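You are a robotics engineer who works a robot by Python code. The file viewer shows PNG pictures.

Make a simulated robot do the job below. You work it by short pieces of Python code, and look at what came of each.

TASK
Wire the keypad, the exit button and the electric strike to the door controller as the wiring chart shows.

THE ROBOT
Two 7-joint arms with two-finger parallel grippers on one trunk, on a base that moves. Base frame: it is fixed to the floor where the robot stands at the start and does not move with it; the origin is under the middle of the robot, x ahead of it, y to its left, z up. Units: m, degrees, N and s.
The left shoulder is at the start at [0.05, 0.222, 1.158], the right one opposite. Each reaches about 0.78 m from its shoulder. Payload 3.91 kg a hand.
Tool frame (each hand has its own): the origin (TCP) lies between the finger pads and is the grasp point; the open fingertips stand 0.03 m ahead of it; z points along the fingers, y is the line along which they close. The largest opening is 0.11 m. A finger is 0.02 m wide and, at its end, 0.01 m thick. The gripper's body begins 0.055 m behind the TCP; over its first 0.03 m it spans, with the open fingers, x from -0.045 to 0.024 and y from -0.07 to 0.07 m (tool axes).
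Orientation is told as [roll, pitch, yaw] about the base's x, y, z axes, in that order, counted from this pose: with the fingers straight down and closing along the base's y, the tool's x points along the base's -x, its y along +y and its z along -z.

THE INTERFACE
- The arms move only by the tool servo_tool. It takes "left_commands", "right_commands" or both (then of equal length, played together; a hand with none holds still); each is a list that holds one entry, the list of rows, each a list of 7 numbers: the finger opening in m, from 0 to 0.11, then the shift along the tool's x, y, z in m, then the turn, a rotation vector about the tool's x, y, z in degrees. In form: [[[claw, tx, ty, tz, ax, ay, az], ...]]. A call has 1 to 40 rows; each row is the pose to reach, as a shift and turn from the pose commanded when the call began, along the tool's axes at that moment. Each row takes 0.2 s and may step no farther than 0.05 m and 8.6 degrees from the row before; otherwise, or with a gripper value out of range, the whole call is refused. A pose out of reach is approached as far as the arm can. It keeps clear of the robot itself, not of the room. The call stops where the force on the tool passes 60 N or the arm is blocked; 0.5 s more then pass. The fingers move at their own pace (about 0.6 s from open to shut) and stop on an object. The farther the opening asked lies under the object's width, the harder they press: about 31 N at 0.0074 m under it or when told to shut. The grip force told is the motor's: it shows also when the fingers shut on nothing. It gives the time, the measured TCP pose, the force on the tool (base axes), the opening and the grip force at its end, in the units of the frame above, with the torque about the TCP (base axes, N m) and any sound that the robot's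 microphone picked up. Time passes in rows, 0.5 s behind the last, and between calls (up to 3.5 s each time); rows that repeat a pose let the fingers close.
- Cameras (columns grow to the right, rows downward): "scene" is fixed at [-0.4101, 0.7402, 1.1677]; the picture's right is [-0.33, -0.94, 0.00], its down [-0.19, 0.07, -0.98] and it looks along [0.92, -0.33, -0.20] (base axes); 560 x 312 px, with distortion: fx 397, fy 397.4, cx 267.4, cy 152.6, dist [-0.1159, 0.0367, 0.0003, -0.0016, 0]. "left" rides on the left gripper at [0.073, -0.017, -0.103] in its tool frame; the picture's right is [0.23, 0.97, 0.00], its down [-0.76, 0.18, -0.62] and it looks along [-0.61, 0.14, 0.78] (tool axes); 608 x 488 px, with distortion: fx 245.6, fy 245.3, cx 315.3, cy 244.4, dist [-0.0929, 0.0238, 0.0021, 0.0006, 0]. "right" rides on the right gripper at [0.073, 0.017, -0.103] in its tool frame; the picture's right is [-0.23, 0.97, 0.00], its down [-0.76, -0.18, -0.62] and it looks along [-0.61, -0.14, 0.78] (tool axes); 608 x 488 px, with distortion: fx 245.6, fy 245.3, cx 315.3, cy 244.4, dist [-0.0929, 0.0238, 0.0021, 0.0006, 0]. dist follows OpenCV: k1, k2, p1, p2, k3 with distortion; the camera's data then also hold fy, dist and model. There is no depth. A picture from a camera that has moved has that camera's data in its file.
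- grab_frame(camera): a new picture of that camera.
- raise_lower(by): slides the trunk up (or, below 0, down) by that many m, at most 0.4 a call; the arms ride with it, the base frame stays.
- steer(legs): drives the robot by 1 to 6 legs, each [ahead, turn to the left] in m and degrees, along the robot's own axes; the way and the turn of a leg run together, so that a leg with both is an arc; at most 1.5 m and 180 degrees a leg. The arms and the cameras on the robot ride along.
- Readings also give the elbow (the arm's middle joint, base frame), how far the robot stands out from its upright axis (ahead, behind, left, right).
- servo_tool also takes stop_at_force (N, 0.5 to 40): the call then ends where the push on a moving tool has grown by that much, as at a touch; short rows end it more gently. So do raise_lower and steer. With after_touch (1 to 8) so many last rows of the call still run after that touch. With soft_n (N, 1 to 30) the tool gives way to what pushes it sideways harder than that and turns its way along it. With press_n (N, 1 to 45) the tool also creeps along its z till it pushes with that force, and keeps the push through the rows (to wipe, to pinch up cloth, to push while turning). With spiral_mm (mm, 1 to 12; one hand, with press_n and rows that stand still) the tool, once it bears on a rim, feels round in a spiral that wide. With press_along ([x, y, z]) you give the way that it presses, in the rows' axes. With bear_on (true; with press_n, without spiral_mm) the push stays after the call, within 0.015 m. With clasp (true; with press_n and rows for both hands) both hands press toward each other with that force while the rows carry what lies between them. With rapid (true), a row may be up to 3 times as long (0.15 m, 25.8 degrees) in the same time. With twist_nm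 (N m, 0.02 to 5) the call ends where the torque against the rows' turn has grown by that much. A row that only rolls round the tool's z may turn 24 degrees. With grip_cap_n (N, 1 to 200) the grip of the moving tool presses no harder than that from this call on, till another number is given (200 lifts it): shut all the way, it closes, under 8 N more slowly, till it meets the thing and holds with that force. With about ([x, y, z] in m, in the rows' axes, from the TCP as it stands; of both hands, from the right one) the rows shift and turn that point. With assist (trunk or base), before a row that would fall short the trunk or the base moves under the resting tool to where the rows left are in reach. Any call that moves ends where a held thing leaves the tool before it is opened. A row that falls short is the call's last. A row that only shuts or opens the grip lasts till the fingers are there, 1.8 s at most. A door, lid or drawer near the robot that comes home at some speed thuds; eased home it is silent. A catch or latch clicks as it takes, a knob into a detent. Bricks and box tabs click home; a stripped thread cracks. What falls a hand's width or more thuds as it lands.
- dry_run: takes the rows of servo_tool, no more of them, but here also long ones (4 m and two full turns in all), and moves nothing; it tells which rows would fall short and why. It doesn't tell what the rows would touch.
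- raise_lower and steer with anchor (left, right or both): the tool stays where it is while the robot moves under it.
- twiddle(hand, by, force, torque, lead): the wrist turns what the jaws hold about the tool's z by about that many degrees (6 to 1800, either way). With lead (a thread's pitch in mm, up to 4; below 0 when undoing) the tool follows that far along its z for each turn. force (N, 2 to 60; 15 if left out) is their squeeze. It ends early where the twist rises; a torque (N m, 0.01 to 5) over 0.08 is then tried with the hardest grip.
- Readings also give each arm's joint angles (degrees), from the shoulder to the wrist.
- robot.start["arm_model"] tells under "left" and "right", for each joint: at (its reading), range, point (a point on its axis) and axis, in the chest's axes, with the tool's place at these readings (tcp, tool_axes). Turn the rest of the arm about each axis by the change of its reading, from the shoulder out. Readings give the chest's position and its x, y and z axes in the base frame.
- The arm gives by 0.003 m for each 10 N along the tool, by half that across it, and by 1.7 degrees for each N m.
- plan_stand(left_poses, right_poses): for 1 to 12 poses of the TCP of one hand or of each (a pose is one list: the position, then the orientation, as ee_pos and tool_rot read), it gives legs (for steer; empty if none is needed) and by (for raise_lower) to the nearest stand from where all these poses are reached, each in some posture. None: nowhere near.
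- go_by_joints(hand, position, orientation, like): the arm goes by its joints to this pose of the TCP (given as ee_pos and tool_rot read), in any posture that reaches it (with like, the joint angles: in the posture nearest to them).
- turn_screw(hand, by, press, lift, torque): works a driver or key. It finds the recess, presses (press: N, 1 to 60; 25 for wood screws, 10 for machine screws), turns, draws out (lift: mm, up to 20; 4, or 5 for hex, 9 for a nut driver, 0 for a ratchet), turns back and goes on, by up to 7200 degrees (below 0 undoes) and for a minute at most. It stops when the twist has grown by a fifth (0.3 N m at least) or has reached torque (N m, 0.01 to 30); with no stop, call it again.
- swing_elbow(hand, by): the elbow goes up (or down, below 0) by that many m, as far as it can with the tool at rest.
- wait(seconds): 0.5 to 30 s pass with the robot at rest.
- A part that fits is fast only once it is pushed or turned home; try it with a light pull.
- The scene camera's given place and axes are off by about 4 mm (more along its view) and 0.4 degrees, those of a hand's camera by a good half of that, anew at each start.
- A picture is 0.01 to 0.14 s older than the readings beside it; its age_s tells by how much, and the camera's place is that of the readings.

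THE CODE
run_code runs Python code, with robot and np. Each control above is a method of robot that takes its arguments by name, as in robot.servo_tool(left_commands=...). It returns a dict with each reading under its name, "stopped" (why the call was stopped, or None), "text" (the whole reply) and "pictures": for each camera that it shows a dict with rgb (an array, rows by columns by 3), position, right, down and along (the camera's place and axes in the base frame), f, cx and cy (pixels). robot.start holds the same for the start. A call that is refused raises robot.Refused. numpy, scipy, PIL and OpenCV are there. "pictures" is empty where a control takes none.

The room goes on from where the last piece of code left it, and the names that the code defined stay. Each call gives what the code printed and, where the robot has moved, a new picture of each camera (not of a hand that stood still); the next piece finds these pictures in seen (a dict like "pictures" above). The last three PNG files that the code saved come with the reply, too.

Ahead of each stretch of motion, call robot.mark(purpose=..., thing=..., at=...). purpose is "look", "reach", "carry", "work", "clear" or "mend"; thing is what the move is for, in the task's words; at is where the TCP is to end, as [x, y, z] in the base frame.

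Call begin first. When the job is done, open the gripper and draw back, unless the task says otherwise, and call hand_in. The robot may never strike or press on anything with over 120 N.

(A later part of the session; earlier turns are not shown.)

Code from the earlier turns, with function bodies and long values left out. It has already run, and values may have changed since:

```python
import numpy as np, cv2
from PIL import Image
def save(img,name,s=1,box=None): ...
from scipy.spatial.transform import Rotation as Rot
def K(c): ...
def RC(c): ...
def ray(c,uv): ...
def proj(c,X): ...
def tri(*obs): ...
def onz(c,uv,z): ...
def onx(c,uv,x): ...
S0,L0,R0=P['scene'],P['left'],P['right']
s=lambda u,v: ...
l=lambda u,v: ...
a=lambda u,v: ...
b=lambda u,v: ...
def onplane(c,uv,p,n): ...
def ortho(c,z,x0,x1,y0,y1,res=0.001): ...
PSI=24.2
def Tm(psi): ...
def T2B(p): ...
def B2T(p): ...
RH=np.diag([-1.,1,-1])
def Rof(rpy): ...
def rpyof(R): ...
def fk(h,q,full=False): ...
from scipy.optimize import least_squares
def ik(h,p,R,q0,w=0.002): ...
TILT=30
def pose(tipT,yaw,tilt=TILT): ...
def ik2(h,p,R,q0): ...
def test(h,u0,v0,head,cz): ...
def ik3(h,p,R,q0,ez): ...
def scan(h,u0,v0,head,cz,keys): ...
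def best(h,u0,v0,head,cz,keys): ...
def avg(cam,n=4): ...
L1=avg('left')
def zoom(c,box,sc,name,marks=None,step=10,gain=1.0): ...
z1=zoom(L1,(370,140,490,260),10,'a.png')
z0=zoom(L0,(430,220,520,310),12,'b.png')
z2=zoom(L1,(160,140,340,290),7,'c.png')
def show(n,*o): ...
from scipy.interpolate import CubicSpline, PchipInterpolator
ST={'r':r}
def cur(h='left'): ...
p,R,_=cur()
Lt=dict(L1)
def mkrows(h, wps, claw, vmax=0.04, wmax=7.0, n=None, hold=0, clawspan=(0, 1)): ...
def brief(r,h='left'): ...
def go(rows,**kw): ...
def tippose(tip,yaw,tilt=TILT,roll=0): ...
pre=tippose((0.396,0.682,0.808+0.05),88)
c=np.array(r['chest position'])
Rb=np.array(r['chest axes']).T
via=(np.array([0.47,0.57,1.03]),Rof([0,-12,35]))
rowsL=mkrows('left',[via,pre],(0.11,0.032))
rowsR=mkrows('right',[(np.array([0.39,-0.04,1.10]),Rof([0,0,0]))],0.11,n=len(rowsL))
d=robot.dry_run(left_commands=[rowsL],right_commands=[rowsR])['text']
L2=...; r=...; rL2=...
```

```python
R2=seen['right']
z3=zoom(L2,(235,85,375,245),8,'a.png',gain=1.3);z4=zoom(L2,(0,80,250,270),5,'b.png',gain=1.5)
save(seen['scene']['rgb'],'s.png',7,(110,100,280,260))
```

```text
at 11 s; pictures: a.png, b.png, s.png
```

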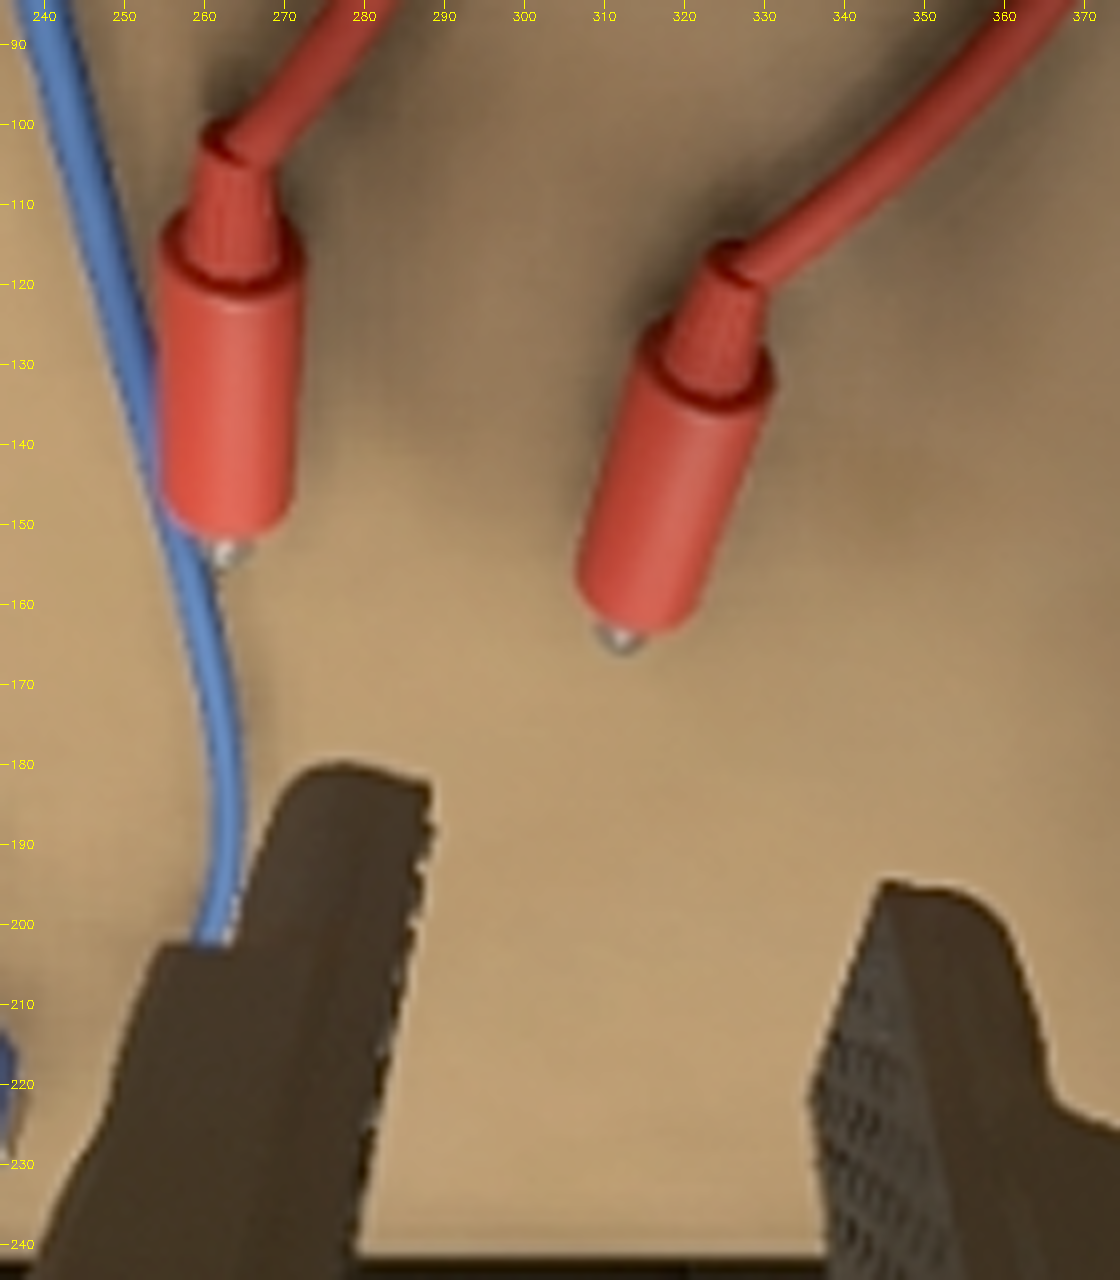

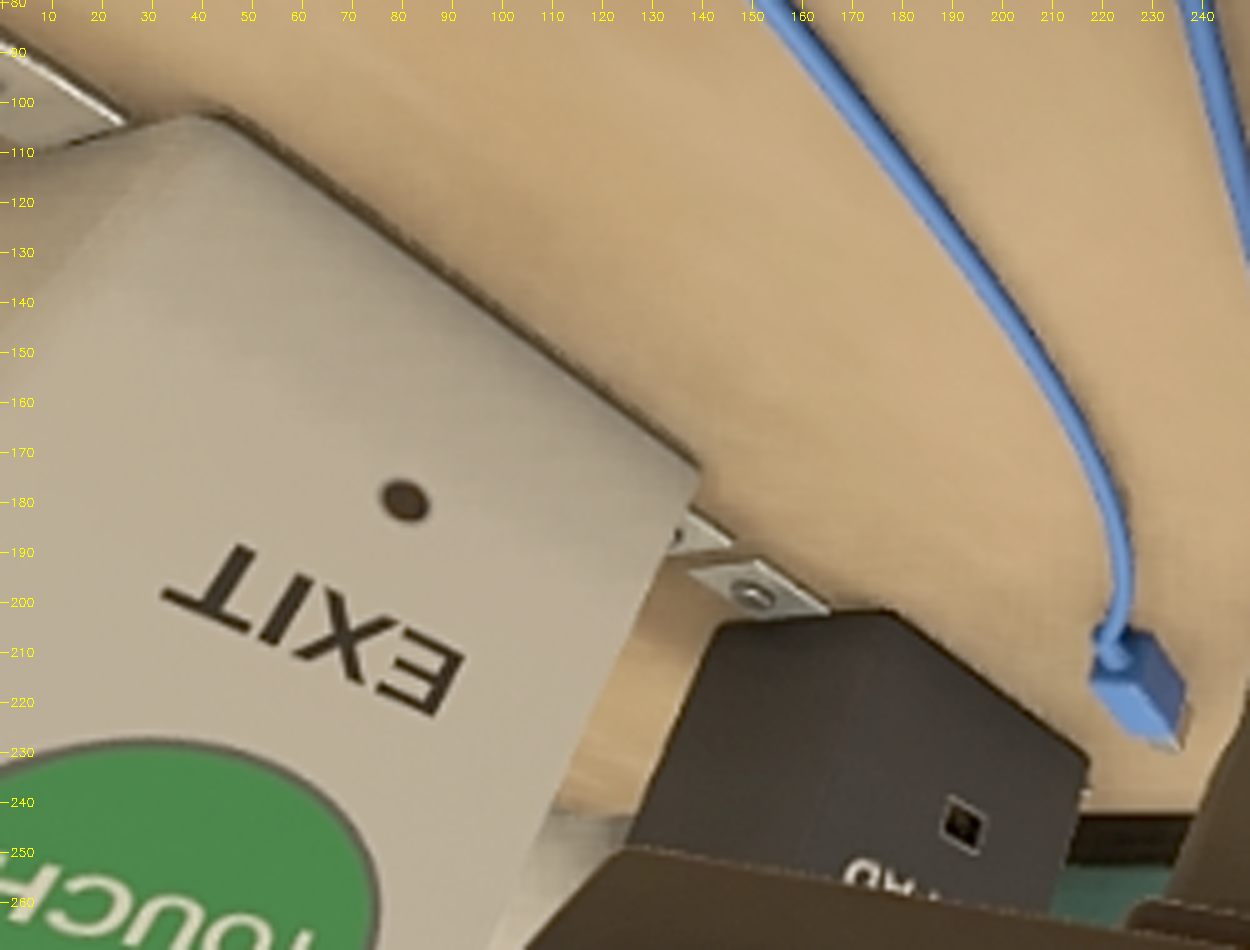

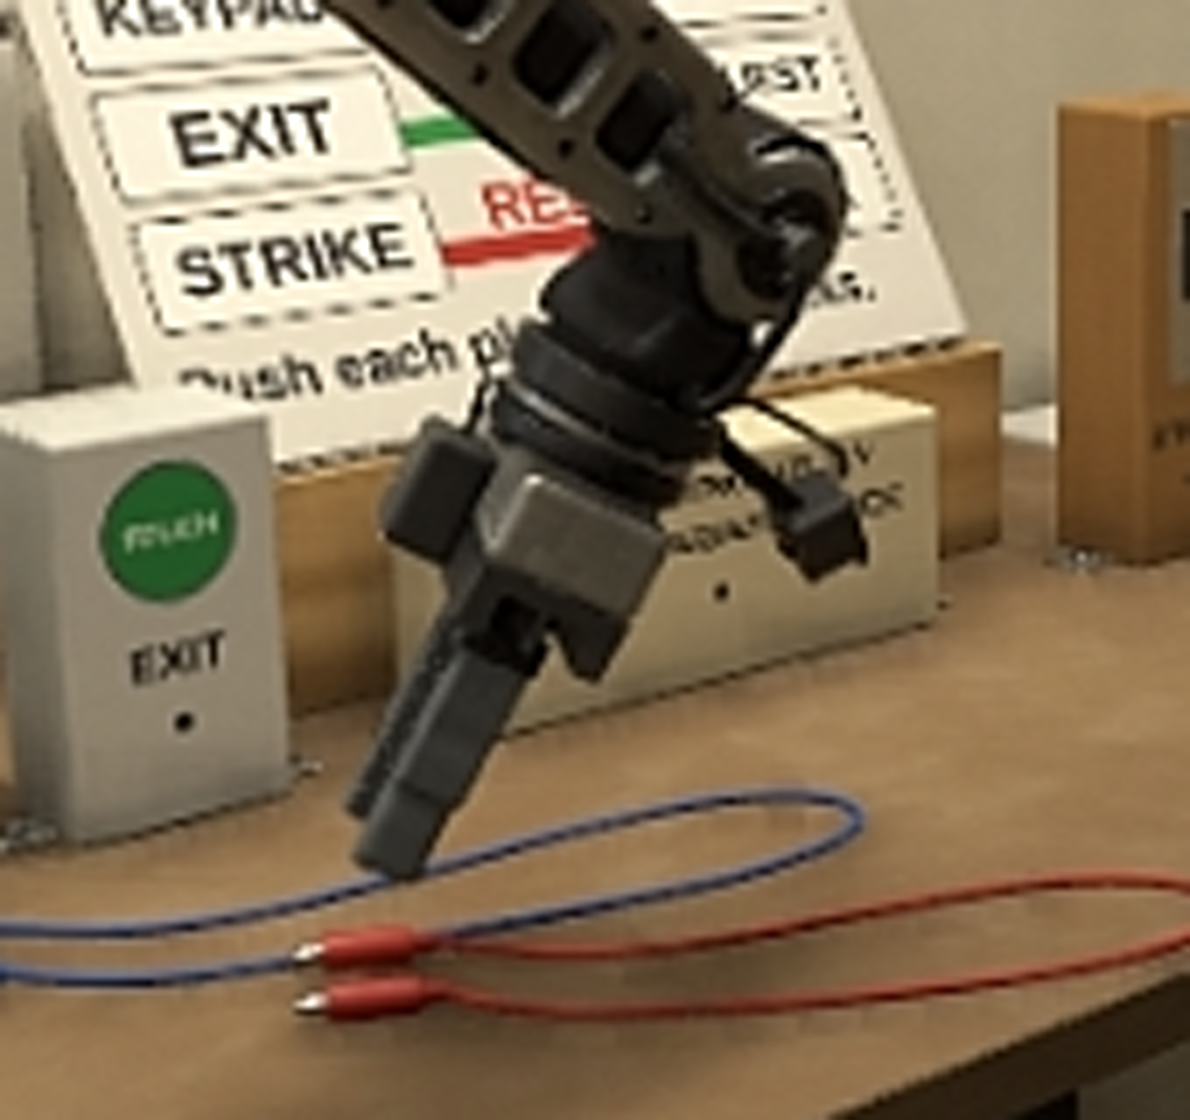

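```python
CP=np.array([0.073,-0.017,-0.103]);
# nominal camera axes in the tool frame
_p,_R=np.array(rL2['left_ee_pos']),Rof(rL2['left_tool_rot'])
print(_R.T@(L2['position']-_p),_R.T@RC(L2))
CR=np.array([[0.2285,-0.7617,-0.6063],[0.9735,0.1788,0.1423],[0,-0.6228,0.7824]]);CR=Rot.from_matrix(CR).as_matrix()
VIEWS={'L0':L0,'L1':L1,'L2':L2,'S':S0}
OBS=[];FOB=[]
def ob(pt,view,uv,sig=0.4): OBS.append((pt,view,np.array(uv,float),sig))
ob('exit','L1',z1(221,1117),.25);ob('exit','L2',z4(405,500),.25);ob('exit','S',a(770,505),.3)
ob('kp','L1',z1(843,1020));ob('kp','L2',z4(962,825));ob('kp','L0',z0(730,972));ob('kp','S',a(340,605))
ob('kpc','L1',z1(945,900),.7);ob('kpc','L0',z0(812,828),.7);ob('kpc','L2',z4(1090,760),.7)
ob('reader','L1',z2(1110,860),.25);ob('reader','S',a(1210,398),.3)
ob('req','L1',z2(886,894),.25);ob('req','S',a(1385,356),.3)
ob('rNr','L1',z1(270,203),.7);ob('rNr','L2',z3(708,362),.5)
ob('rFr','L1',z1(182,395),.7);ob('rFr','L2',z3(232,245),.5)
ob('rNm','L1',z1(337,222),.5);ob('rNm','L0',z0(380,337),.5);ob('rNm','L2',z3(672,482),.7);ob('rNm','S',a(987,820),.5)
ob('bF','L1',z1(762,758),.5);ob('bF','L0',z0(678,730),.5);ob('bF','L2',z4(1138,685),.7);ob('bF','S',a(455,748),.6)
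ob('bN','L1',z1(828,595),.5);ob('bN','L0',z0(755,607),.5);ob('bN','S',a(475,808),.6)
ob('gN','L1',z2(238,156),.5);ob('gN','L0',l(414,348),.5);ob('gN','S',b(940,797),.5)
# finger corners: (side, rear(+1)/front(-1), opening, pixel)
FOB+=[(-1,1,0.11,z2(427,203)),(-1,-1,0.11,z2(424,412)),(1,1,0.11,z1(355,682)),(1,-1,0.11,z1(226,922)),
      (-1,1,0.0321,z3(432,782)),(1,1,0.0321,z3(882,880)),(1,-1,0.0321,z3(808,1100))]
def fix(c,he,dv=np.zeros(6)):
    c2=dict(c);Rc=Rot.from_matrix(RC(c)).as_matrix();Rt=Rc@CR.T
    c2['position']=np.array(c['position'])+Rt@he[:3]+dv[:3]
    Rn=Rot.from_rotvec(dv[3:]).as_matrix()@Rt@Rot.from_rotvec(he[3:]).as_matrix()@CR
    c2['right'],c2['down'],c2['along']=Rn.T;return c2
TC=dict(L2);TC['position']=CP;TC['right'],TC['down'],TC['along']=CR.T
def BA(verbose=True):
    global HE,PT,FG,VF
    names=[n for n in dict.fromkeys(o[0] for o in OBS) if sum(o[0]==n for o in OBS)>1];vs=list(VIEWS)
    X0=[tri(*[(VIEWS[o[1]],o[2]) for o in OBS if o[0]==n])[0] for n in names]
    x0=np.r_[np.zeros(6),[0.01,-0.01,0.03,0],np.zeros(6*len(vs)),np.ravel(X0)]
    def un(x): return x[:6],x[6:10],x[10:10+6*len(vs)].reshape(-1,6),x[10+6*len(vs):].reshape(-1,3)
    def res(x,rep=False):
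        he,fg,dv,X=un(x);out=[he[:3]/0.002,he[3:]/np.radians(.25),(fg-[0.01,-0.01,0.03,0])/[0.001,0.001,0.0015,0.0007]]
        cams={}
        for i,v in enumerate(vs):
            if v=='S': cams[v]=fix(VIEWS[v],np.zeros(6),dv[i]);out+=[dv[i,:3]/0.006,dv[i,3:]/np.radians(.4)]
            else: cams[v]=fix(VIEWS[v],he,dv[i]);out+=[dv[i,:3]/0.0005,dv[i,3:]/np.radians(.07)]
        for pt,v,uv,sg in OBS:
            if pt in names:
                e=proj(cams[v],X[names.index(pt)])[0]-uv;out.append(e/sg)
                if rep and np.linalg.norm(e)>2*sg: print('   res',pt,v,e)
        tc=fix(TC,he)
        for sd,rf,w,uv in FOB:
            e=proj(tc,[fg[0] if rf>0 else fg[1],sd*(w/2+fg[3]),fg[2]])[0]-uv;out.append(e/0.7)
            if rep and np.linalg.norm(e)>1.2: print('   fres',sd,rf,w,e)
        return cams if rep else np.concatenate(out)
    s_=least_squares(res,x0,loss='soft_l1',f_scale=2,x_scale=0.001)
    HE,FG,dv,X=un(s_.x);PT=dict(zip(names,X));VF=res(s_.x,True)
    sd=np.sqrt(np.diag(np.linalg.inv(s_.jac.T@s_.jac)));sh,sf,_,sx=un(sd)
    print('HE',HE[:3]*1000,np.degrees(HE[3:]),'sd',sh[:3]*1000,'FG',FG,'cost',s_.cost)
    if verbose:
        for n,x,e in zip(names,X,sx): print(n,x,'T',B2T(x),'sd',np.round(e*1000,1))
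BA()
```

```text
[ 0.0728 -0.0179 -0.1031] [[ 0.2265 -0.7616 -0.6072]
 [ 0.974   0.1773  0.1409]
 [ 0.0002 -0.6233  0.7819]]
HE [-1.8619  1.3477  1.0533] [-0.0308 -0.0883 -0.0496] sd [0.8345 0.418  1.229 ] FG [ 0.0099 -0.0096  0.0295  0.0008] cost 9.395888841241856
exit [0.5809 0.7333 0.8406] T [0.8305 0.4307 0.8406] sd [1.4 1.7 1.6]
kp [0.5262 0.8563 0.8406] T [0.8309 0.5653 0.8406] sd [1.1 2.  1.7]
kpc [0.5111 0.8935 0.8031] T [0.8325 0.6055 0.8031] sd [1.8 4.  2.7]
reader [0.6494 0.5829 0.8407] T [0.8312 0.2655 0.8407] sd [2.2 1.5 2.4]
req [0.6806 0.5142 0.8406] T [0.8316 0.19   0.8406] sd [2.7 1.4 2.7]
rNr [0.3977 0.6724 0.8069] T [0.6384 0.4503 0.8069] sd [0.6 2.2 2.7]
rFr [0.4374 0.6718 0.8052] T [0.6743 0.4335 0.8052] sd [0.9 2.8 3.4]
rNm [0.3982 0.6862 0.8073] T [0.6445 0.4627 0.8073] sd [0.7 1.5 1.8]
bF [0.4841 0.8256 0.8094] T [0.78   0.5547 0.8094] sd [1.1 2.1 1.9]
bN [0.4454 0.8188 0.8083] T [0.7419 0.5642 0.8083] sd [1.4 2.1 2.1]
gN [0.4822 0.3058 0.8074] T [0.5652 0.0812 0.8074] sd [1.9 1.3 2.8]
at 11 s; pictures: none, as the robot has not moved
```

```python
def cyl(c,rear,dirv,segs):
    dirv=np.array(dirv,float);e1=np.cross([0,0,1.],dirv);e1/=np.linalg.norm(e1);e2=np.cross(dirv,e1);t=np.linspace(0,2*np.pi,40)
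    return [proj(c,rear+dirv*s_+rr*(np.outer(np.cos(t),e1)+np.outer(np.sin(t),e2))) for s_,rr in segs]
def overlay(c,box,sc,name,polys,gain=1.3,col=(0,255,255)):
    f=zoom(c,box,sc,name,gain=gain);im=np.array(Image.open(name))
    for pl in polys:
        q=((np.array(pl)-box[:2]+.5)*sc-.5)
        cv2.polylines(im,[np.round(q*8).astype(np.int32)],False,col,1,cv2.LINE_AA,3)
    Image.fromarray(im).save(name);return f
def colmask(img,col):
    f=img.astype(float)+1
    if col=='red': return np.clip(((f[...,0]-f[...,1])/f[...,0]-0.22)/0.28,0,1)
    if col=='green': return np.clip(((f[...,1]-f[...,0])/f[...,1]+0.15)/0.55,0,1)
    if col=='blue': return np.clip(((f[...,2]-f[...,0])/(f[...,2]+f[...,0])+0.22)/0.52,0,1)
c2=VF['L2']
ZP=0.8075
A_=onz(c2,z3(708,362),ZP);B_=onz(c2,z3(640,582),ZP);dv=(B_-A_);print(A_,B_,np.linalg.norm(dv),np.degrees(np.arctan2(dv[1],dv[0])));dv/=np.linalg.norm(dv)
A2=onz(c2,z3(232,245),ZP);B2=onz(c2,z3(228,490),ZP);d2=B2-A2;print(A2,B2,np.linalg.norm(d2),np.degrees(np.arctan2(d2[1],d2[0])));d2/=np.linalg.norm(d2)
segs=[(0,0.0057),(0.027,0.0057),(0.0365,0.0027),(-0.01,0.003)]
overlay(c2,(235,85,355,185),10,'a.png',cyl(c2,A_,dv,segs)+cyl(c2,A2,d2,segs))
print([onz(c2,z3(*u),0.804) for u in [(85,150),(135,350),(185,560),(225,760)]])
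```

```text
[0.3978 0.6719 0.8075] [0.399  0.6994 0.8075] 0.027461769119432378 87.4761890321219
[0.4368 0.6698 0.8075] [0.4378 0.6976 0.8075] 0.02785561036010283 87.96218786085099
[array([0.4491, 0.6663, 0.804 ]), array([0.4464, 0.6862, 0.804 ]), array([0.4432, 0.7124, 0.804 ]), array([0.4402, 0.7451, 0.804 ])]
at 11 s; pictures: a.png
```

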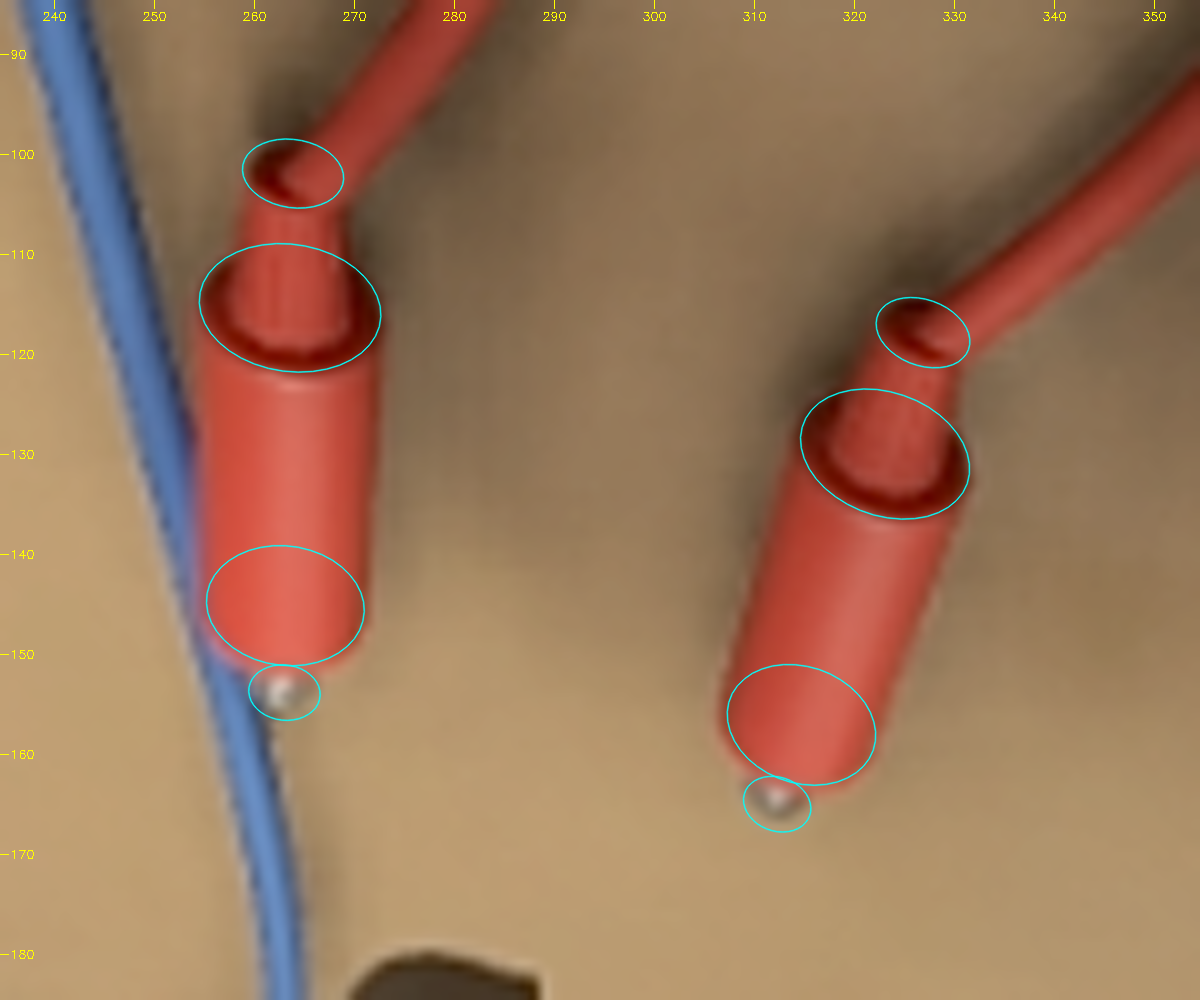

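```python
YAW=87.7
tipxy=A_+dv*0.015
g1=tippose((tipxy[0],tipxy[1],0.8135),YAW)
robot.mark(purpose='reach',thing='red lead, first plug',at=(g1[0]-[0,0,0.006]).tolist())
r=go(mkrows('left',[g1],(0.032,0.026),vmax=0.02))
L3=r['pictures']['left'] if 'left' in r['pictures'] else None
def lin(delta,claw,step=0.001,R1=None):
    p0,R0_,_=cur();delta=np.array(delta,float);n=max(1,int(np.ceil(np.linalg.norm(delta)/step)))
    rv=np.zeros(3) if R1 is None else Rot.from_matrix(R0_.T@R1).as_rotvec(degrees=True)
    return [[claw]+list(map(float,R0_.T@delta*(i/n)))+list(map(float,rv*i/n)) for i in range(1,n+1)]
p0=cur()[0]
r=go(lin(g1[0]-[0,0,0.009]-p0,0.026,0.001),stop_at_force=2.5)
L4=avg('left',3);rL4=r
p,R,_=cur();print('corner z',(p+R@[0.01,0,0.03])[2])
zoom(L4,(250,140,390,280),8,'a.png',gain=1.3)
```

```text
t 12.3 stopped None pos [0.3987, 0.6717, 0.8398] rot [-0.2, -30.3, 88.2] F [0.0, 0.1, -0.6] M [-0.01, 0.01, 0.0] w 0.0262 gf 0.1 q [-13.9, 94.0, -26.9, 132.3, -137.2, 82.0, -34.5] elbow [0.2285, 0.7467, 1.1612] chest [0.1518, 0.2306, 1.1572]
  >> ["left joints allow a turn about the tool's z of: [180.0, -200.0]"]
t 14.6 stopped None pos [0.3969, 0.6713, 0.8308] rot [-0.2, -30.3, 88.2] F [-0.1, 0.4, 0.9] M [0.06, 0.0, 0.01] w 0.0262 gf 0.1 q [-14.4, 91.8, -27.1, 131.3, -139.0, 82.4, -35.1] elbow [0.2246, 0.7494, 1.1523] chest [0.1518, 0.2306, 1.1572]
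  >> ["left joints allow a turn about the tool's z of: [180.0, -200.0]"]
corner z 0.7998530150466814
at 15 s; pictures: scene, left, a.png
```

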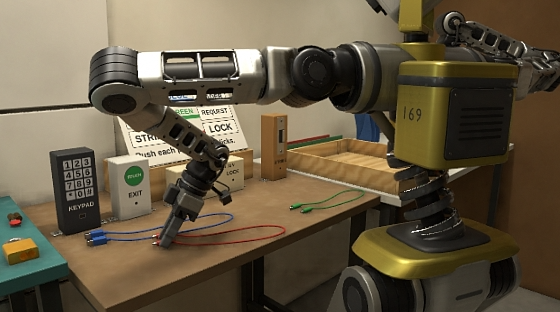

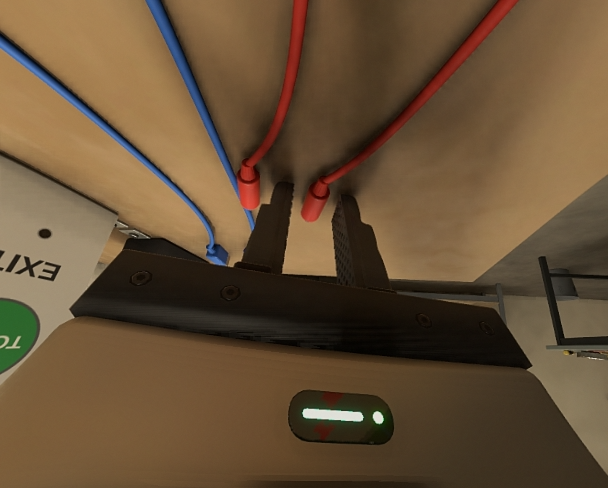

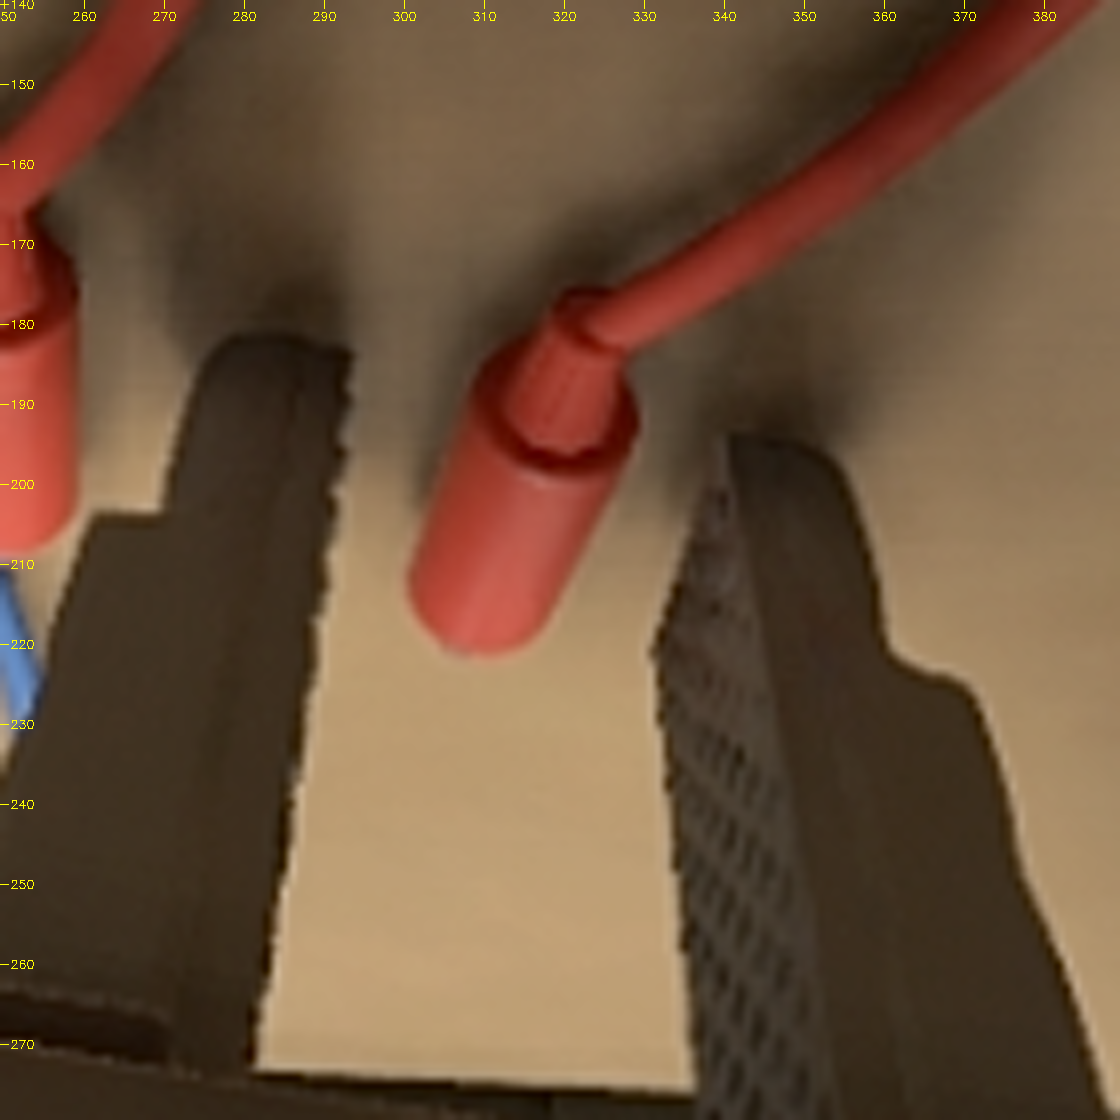

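```python
z5=lambda x,y:(250+(x+.5)/8-.5,140+(y+.5)/8-.5)
def blob(c,uv,rad=7,dark=True):
    g=c['rgb'].astype(float).mean(2);u,v=int(round(uv[0])),int(round(uv[1]))
    for it in range(2):
        w=g[v-rad:v+rad+1,u-rad:u+rad+1];bg=np.median(np.r_[w[0],w[-1],w[:,0],w[:,-1]]);d_=np.clip((bg-w)/(bg-w.min()),0,1);d_=np.clip((d_-0.15)/0.7,0,1)
        yy,xx=np.mgrid[-rad:rad+1,-rad:rad+1];cu,cv_=u+(d_*xx).sum()/d_.sum(),v+(d_*yy).sum()/d_.sum();u,v=int(round(cu)),int(round(cv_))
    return np.array([cu,cv_]),d_.sum()
VIEWS['L4']=L4
e=blob(L4,(45,233),11);print(e,blob(L2,(81,180),10),z4(405,500))
ob('exit','L4',e[0],.25);ob('rNr','L4',z5(555,402),.5)
FOB+=[(-1,1,0.0262,z5(354,352)),(1,1,0.0262,z5(728,434)),(1,-1,0.0262,z5(652,655))]
if L3 is not None:
    VIEWS['L3']=L3;e=blob(L3,proj(fix(L3,HE),PT['exit'])[0],11);ob('exit','L3',e[0],.3)
BA()
w=robot.wait(seconds=0.5);brief(w);ST['r']=w
p,R,_=cur();print(R.T@(PT['rNr']-p))
```

```text
(array([ 44.4275, 233.1613]), np.float64(97.47238095238096)) (array([ 80.5483, 179.8235]), np.float64(64.45808736717828)) (80.6, 179.6)
   fres 1 -1 0.11 [-0.2707  1.2238]
HE [-1.8051  1.3173  1.1005] [-0.0284 -0.0997 -0.058 ] sd [0.7996 0.3919 1.2092] FG [ 0.0099 -0.0098  0.0295  0.0008] cost 11.626580696982316
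exit [0.5815 0.7336 0.8402] T [0.8311 0.4307 0.8402] sd [1.2 1.5 1.4]
kp [0.5266 0.8567 0.8402] T [0.8315 0.5655 0.8402] sd [1.  1.9 1.5]
kpc [0.5116 0.8941 0.8026] T [0.8331 0.6058 0.8026] sd [1.7 3.9 2.6]
reader [0.6499 0.583  0.8403] T [0.8317 0.2653 0.8403] sd [2.1 1.4 2.3]
req [0.6812 0.5142 0.8402] T [0.8321 0.1898 0.8402] sd [2.6 1.4 2.6]
rNr [0.398  0.674  0.8046] T [0.6393 0.4516 0.8046] sd [0.5 1.6 1.8]
rFr [0.4378 0.6721 0.8045] T [0.6748 0.4336 0.8045] sd [0.9 2.8 3.3]
rNm [0.3985 0.6864 0.8068] T [0.6448 0.4627 0.8068] sd [0.6 1.4 1.6]
bF [0.4844 0.826  0.8089] T [0.7805 0.5548 0.8089] sd [1.1 2.  1.7]
bN [0.4457 0.8191 0.8079] T [0.7423 0.5644 0.8079] sd [1.3 2.  1.9]
gN [0.4825 0.3057 0.8071] T [0.5654 0.081  0.8071] sd [1.8 1.3 2.7]
t 15.1 stopped None pos [0.3969, 0.6713, 0.8308] rot [-0.2, -30.3, 88.2] F [0.2, 0.5, 0.6] M [0.03, 0.0, -0.02] w 0.0262 gf 0.0 q [-14.4, 91.7, -27.1, 131.2, -139.0, 82.5, -35.2] elbow [0.2246, 0.7494, 1.1523] chest [0.1518, 0.2305, 1.1572]
[ 0.0108 -0.0009  0.024 ]
at 15 s; pictures: scene
```

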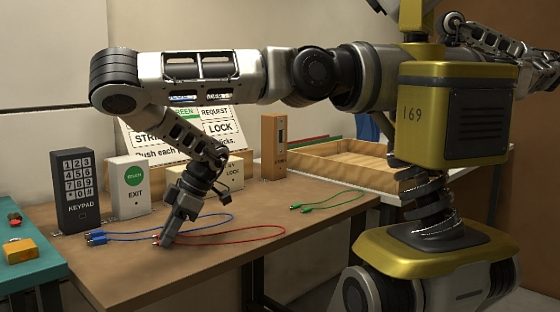

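```python
r=go([[0.0,0,0,0,0,0,0]]*2)
L5=avg('left',3);rL5=r
z6=zoom(L5,(270,155,360,245),12,'a.png',gain=1.4)
```

```text
t 15.9 stopped None pos [0.3968, 0.6713, 0.8308] rot [-0.4, -30.2, 87.9] F [1.1, -0.2, -0.5] M [-0.05, 0.02, -0.01] w 0.0108 gf 31.1 q [-14.5, 91.9, -27.2, 131.3, -139.1, 82.3, -35.2] elbow [0.2246, 0.7494, 1.1523] chest [0.1518, 0.2306, 1.1572]
  >> ["left joints allow a turn about the tool's z of: [180.0, -200.0]"]
at 16 s; pictures: scene, left, a.png
```

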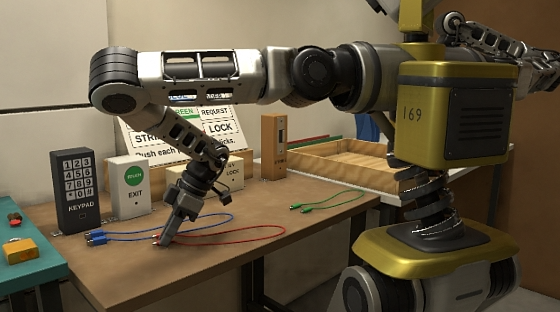

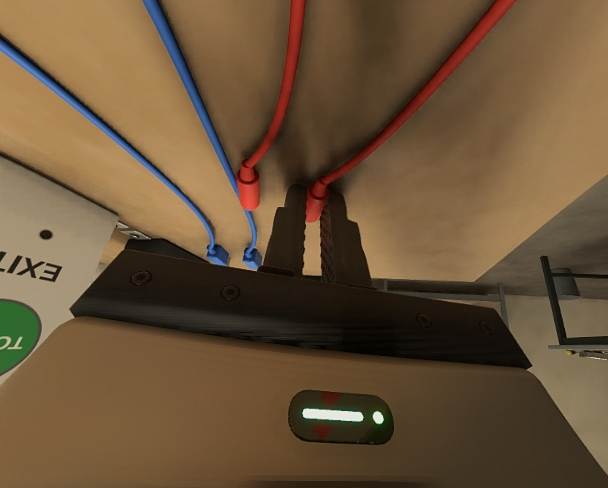

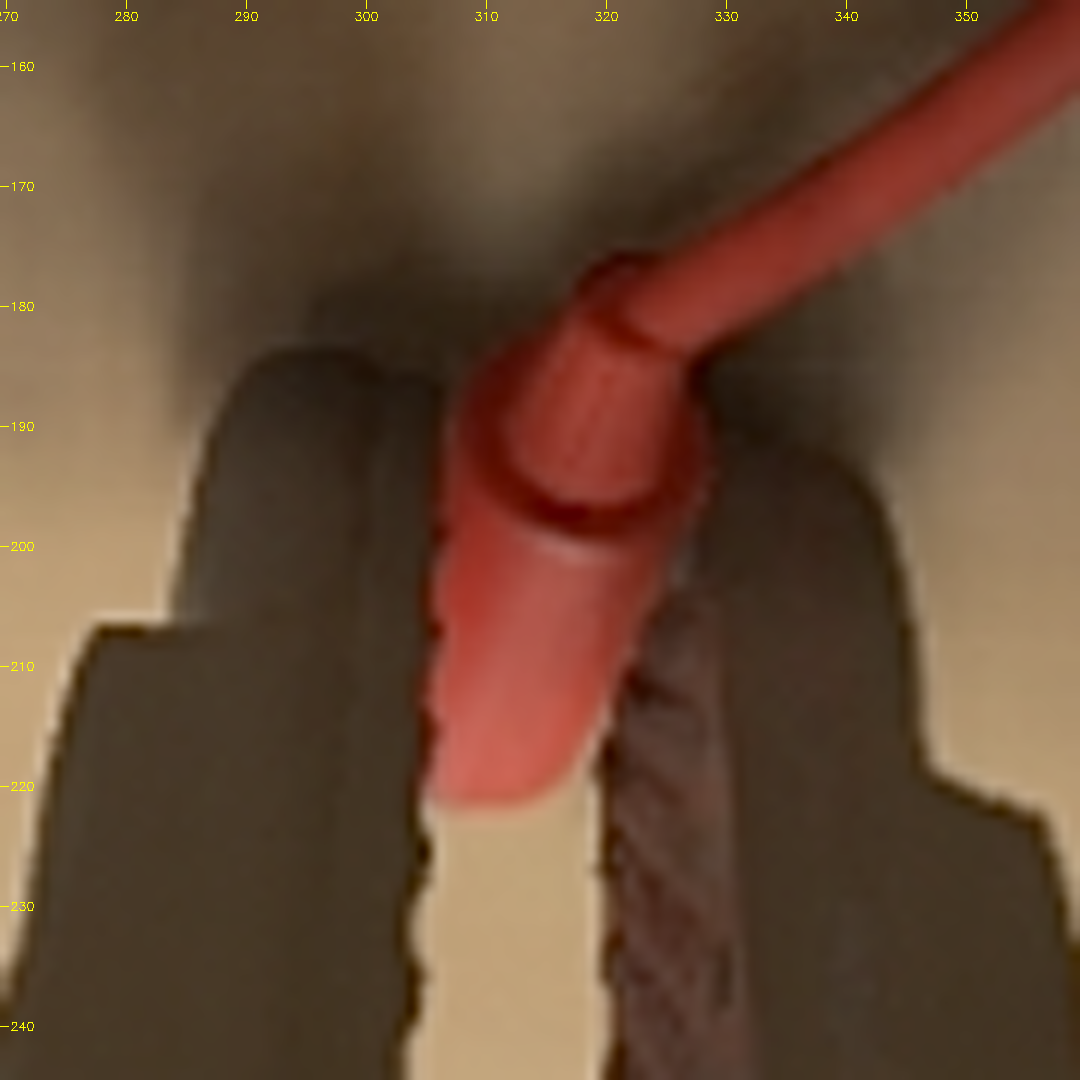

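```python
TH=np.radians(30.2)
PG={'rear':np.array([0.0108,0,0.024]),'dir':np.array([-np.cos(TH),0,np.sin(TH)]),'len':0.037}
tc=fix(TC,HE);tc['rgb']=L5['rgb']
def cylT(c,rear,dirv,segs):
    e1=np.array([0,1.,0]);e1=e1-dirv*(e1@dirv);e1/=np.linalg.norm(e1);e2=np.cross(dirv,e1);t=np.linspace(0,2*np.pi,40)
    return [proj(c,rear+dirv*s_+rr*(np.outer(np.cos(t),e1)+np.outer(np.sin(t),e2))) for s_,rr in segs]
RSEG=[(0,0.006),(0.028,0.006),(0.037,0.0027),(-0.01,0.003)]
overlay(tc,(285,160,345,235),14,'a.png',cylT(tc,PG['rear'],PG['dir'],RSEG))
def plugpose(tip,yaw):
    d=PG['dir'];y=np.array([0,1.,0]);y=y-d*(y@d);y/=np.linalg.norm(y);Rp=np.array([d,y,np.cross(d,y)]).T
    R=Tm(yaw)@Rp.T
    return np.array(tip)-R@(PG['rear']+d*PG['len']),R
def plugnow():
    p,R,_=cur();t=p+R@(PG['rear']+PG['dir']*PG['len']);d=R@PG['dir']
    return t,np.degrees(np.arctan2(d[1],d[0])),np.degrees(np.arcsin(d[2]))
print(plugnow())
w1=tippose(T2B((0.65,0.45,0.86)),85);w2=tippose(T2B((0.72,0.31,0.895)),55);w3=plugpose(T2B((0.8315-0.025,0.115,0.88)),PSI)
print(rpyof(w3[1]))
rows=mkrows('left',[w1,w2,w3],0.0,vmax=0.035)
d=robot.dry_run(left_commands=[rows])['text'];print(len(rows),d)
if 'every row' in d:
    robot.mark(purpose='carry',thing='red lead, first plug to LOCK',at=w3[0].tolist())
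    r=go(rows);L6=avg('left',4);rL6=r
```

```text
(array([0.3986, 0.711 , 0.8046]), np.float64(87.6987932422187), np.float64(0.000607019508531815))
[  0.  -30.2  24.2]
15 every row is in reach
t 19.3 stopped None pos [0.6532, 0.4186, 0.9057] rot [0.1, -30.3, 24.2] F [-0.6, -0.5, 0.1] M [0.06, 0.0, 0.0] w 0.0107 gf 31.2 q [55.7, 38.6, -64.3, 107.3, -144.8, 96.3, -99.0] elbow [0.4136, 0.6166, 1.032] chest [0.1518, 0.2301, 1.1574]
  >> ["left joints allow a turn about the tool's z of: [90.0, -290.0]"]
at 19 s; pictures: scene, left, a.png
```

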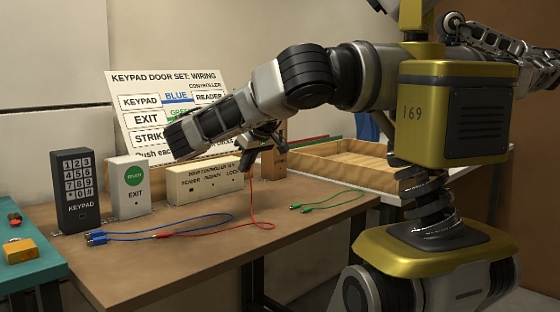

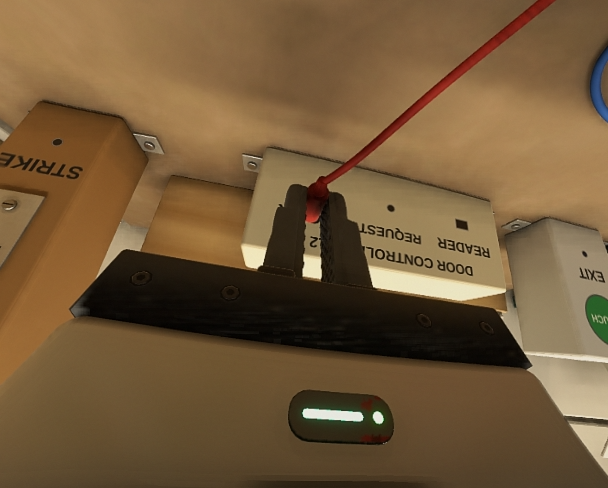

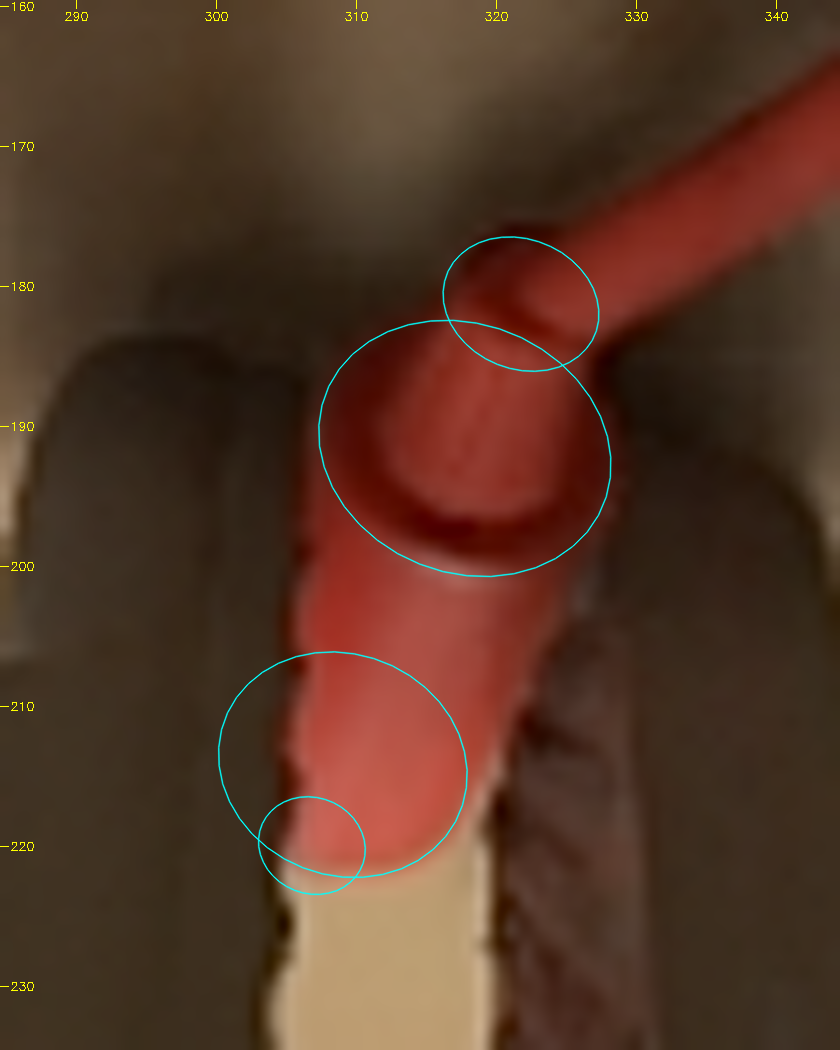

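```python
VIEWS['L6']=L6
for n,uv,rad in [('req',(390,208),8),('reader',(461,224),10),('strike',(57,141),9),('exit',(584,253),7)]:
    e=blob(L6,uv,rad);print(n,e);ob(n,'L6',e[0],.25)
Sx=avg('scene',4)
ob('strike','S',b(723,465),.3)
BA()
for n in ['reader','req','strike','exit']: print(n,blob(S0,proj(VF['S'],PT[n])[0],4)[0],proj(VF['S'],PT[n])[0])
lockS=blob(S0,b(345,559),4)[0];reqS=blob(S0,a(1385,356),4)[0];rdS=blob(S0,a(1210,398),5)[0]
nT=T2B((1,0,0))
print([B2T(onplane(VF['S'],u,PT['req'],nT)) for u in (rdS,reqS,lockS)])
z7=zoom(L6,(230,135,530,315),4,'a.png',gain=1.2);z8=zoom(L6,(0,90,180,260),6,'b.png',gain=1.2)
tc=fix(TC,HE);tc['rgb']=L6['rgb'];overlay(tc,(285,160,345,235),12,'c.png',cylT(tc,PG['rear'],PG['dir'],RSEG))
```

```text
req (array([390.4026, 207.8472]), np.float64(36.34131736526946))
reader (array([461.2899, 224.2167]), np.float64(94.90638990638993))
strike (array([ 56.9717, 141.659 ]), np.float64(43.05882352941177))
exit (array([584.2168, 253.5539]), np.float64(17.969195225259917))
   fres 1 -1 0.11 [-0.2432  1.2013]
HE [-2.0221  1.2456  1.2418] [-0.0619 -0.0629 -0.06  ] sd [0.6809 0.3364 1.1535] FG [ 0.0098 -0.0098  0.0296  0.0008] cost 11.872340752788592
exit [0.5815 0.7338 0.8399] T [0.8312 0.431  0.8399] sd [0.7 1.1 1.2]
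kp [0.5265 0.857  0.8399] T [0.8316 0.5658 0.8399] sd [0.9 1.6 1.4]
kpc [0.5116 0.8946 0.8022] T [0.8334 0.6063 0.8022] sd [1.6 3.6 2.4]
reader [0.6494 0.5832 0.8403] T [0.8314 0.2658 0.8403] sd [0.8 1.2 1.4]
req [0.68   0.5146 0.8407] T [0.8312 0.1906 0.8407] sd [1.1 1.1 1.4]
rNr [0.398  0.6743 0.8045] T [0.6394 0.4519 0.8045] sd [0.5 1.5 1.7]
rFr [0.4378 0.6725 0.8042] T [0.675  0.4339 0.8042] sd [0.8 2.6 3.2]
rNm [0.3984 0.6867 0.8067] T [0.6448 0.463  0.8067] sd [0.6 1.2 1.5]
bF [0.4843 0.8263 0.8087] T [0.7805 0.5552 0.8087] sd [1.  1.7 1.6]
bN [0.4456 0.8194 0.8077] T [0.7423 0.5647 0.8077] sd [1.3 1.7 1.9]
gN [0.4823 0.306  0.8069] T [0.5653 0.0814 0.8069] sd [1.6 1.1 2.4]
strike [0.7945 0.2599 0.8415] T [ 0.8312 -0.0886  0.8415] sd [8.2 3.4 4.1]
reader [190.815  189.4385] [190.9516 189.3581]
req [212.5666 184.1268] [212.8263 184.039 ]
strike [279.8291 167.7046] [279.8981 167.6907]
exit [135.7966 202.7272] [135.8245 202.672 ]
[array([0.8312, 0.2664, 0.8403]), array([0.8312, 0.1915, 0.8406]), array([0.8312, 0.1167, 0.8403])]
at 19 s; pictures: a.png, b.png, c.png
```

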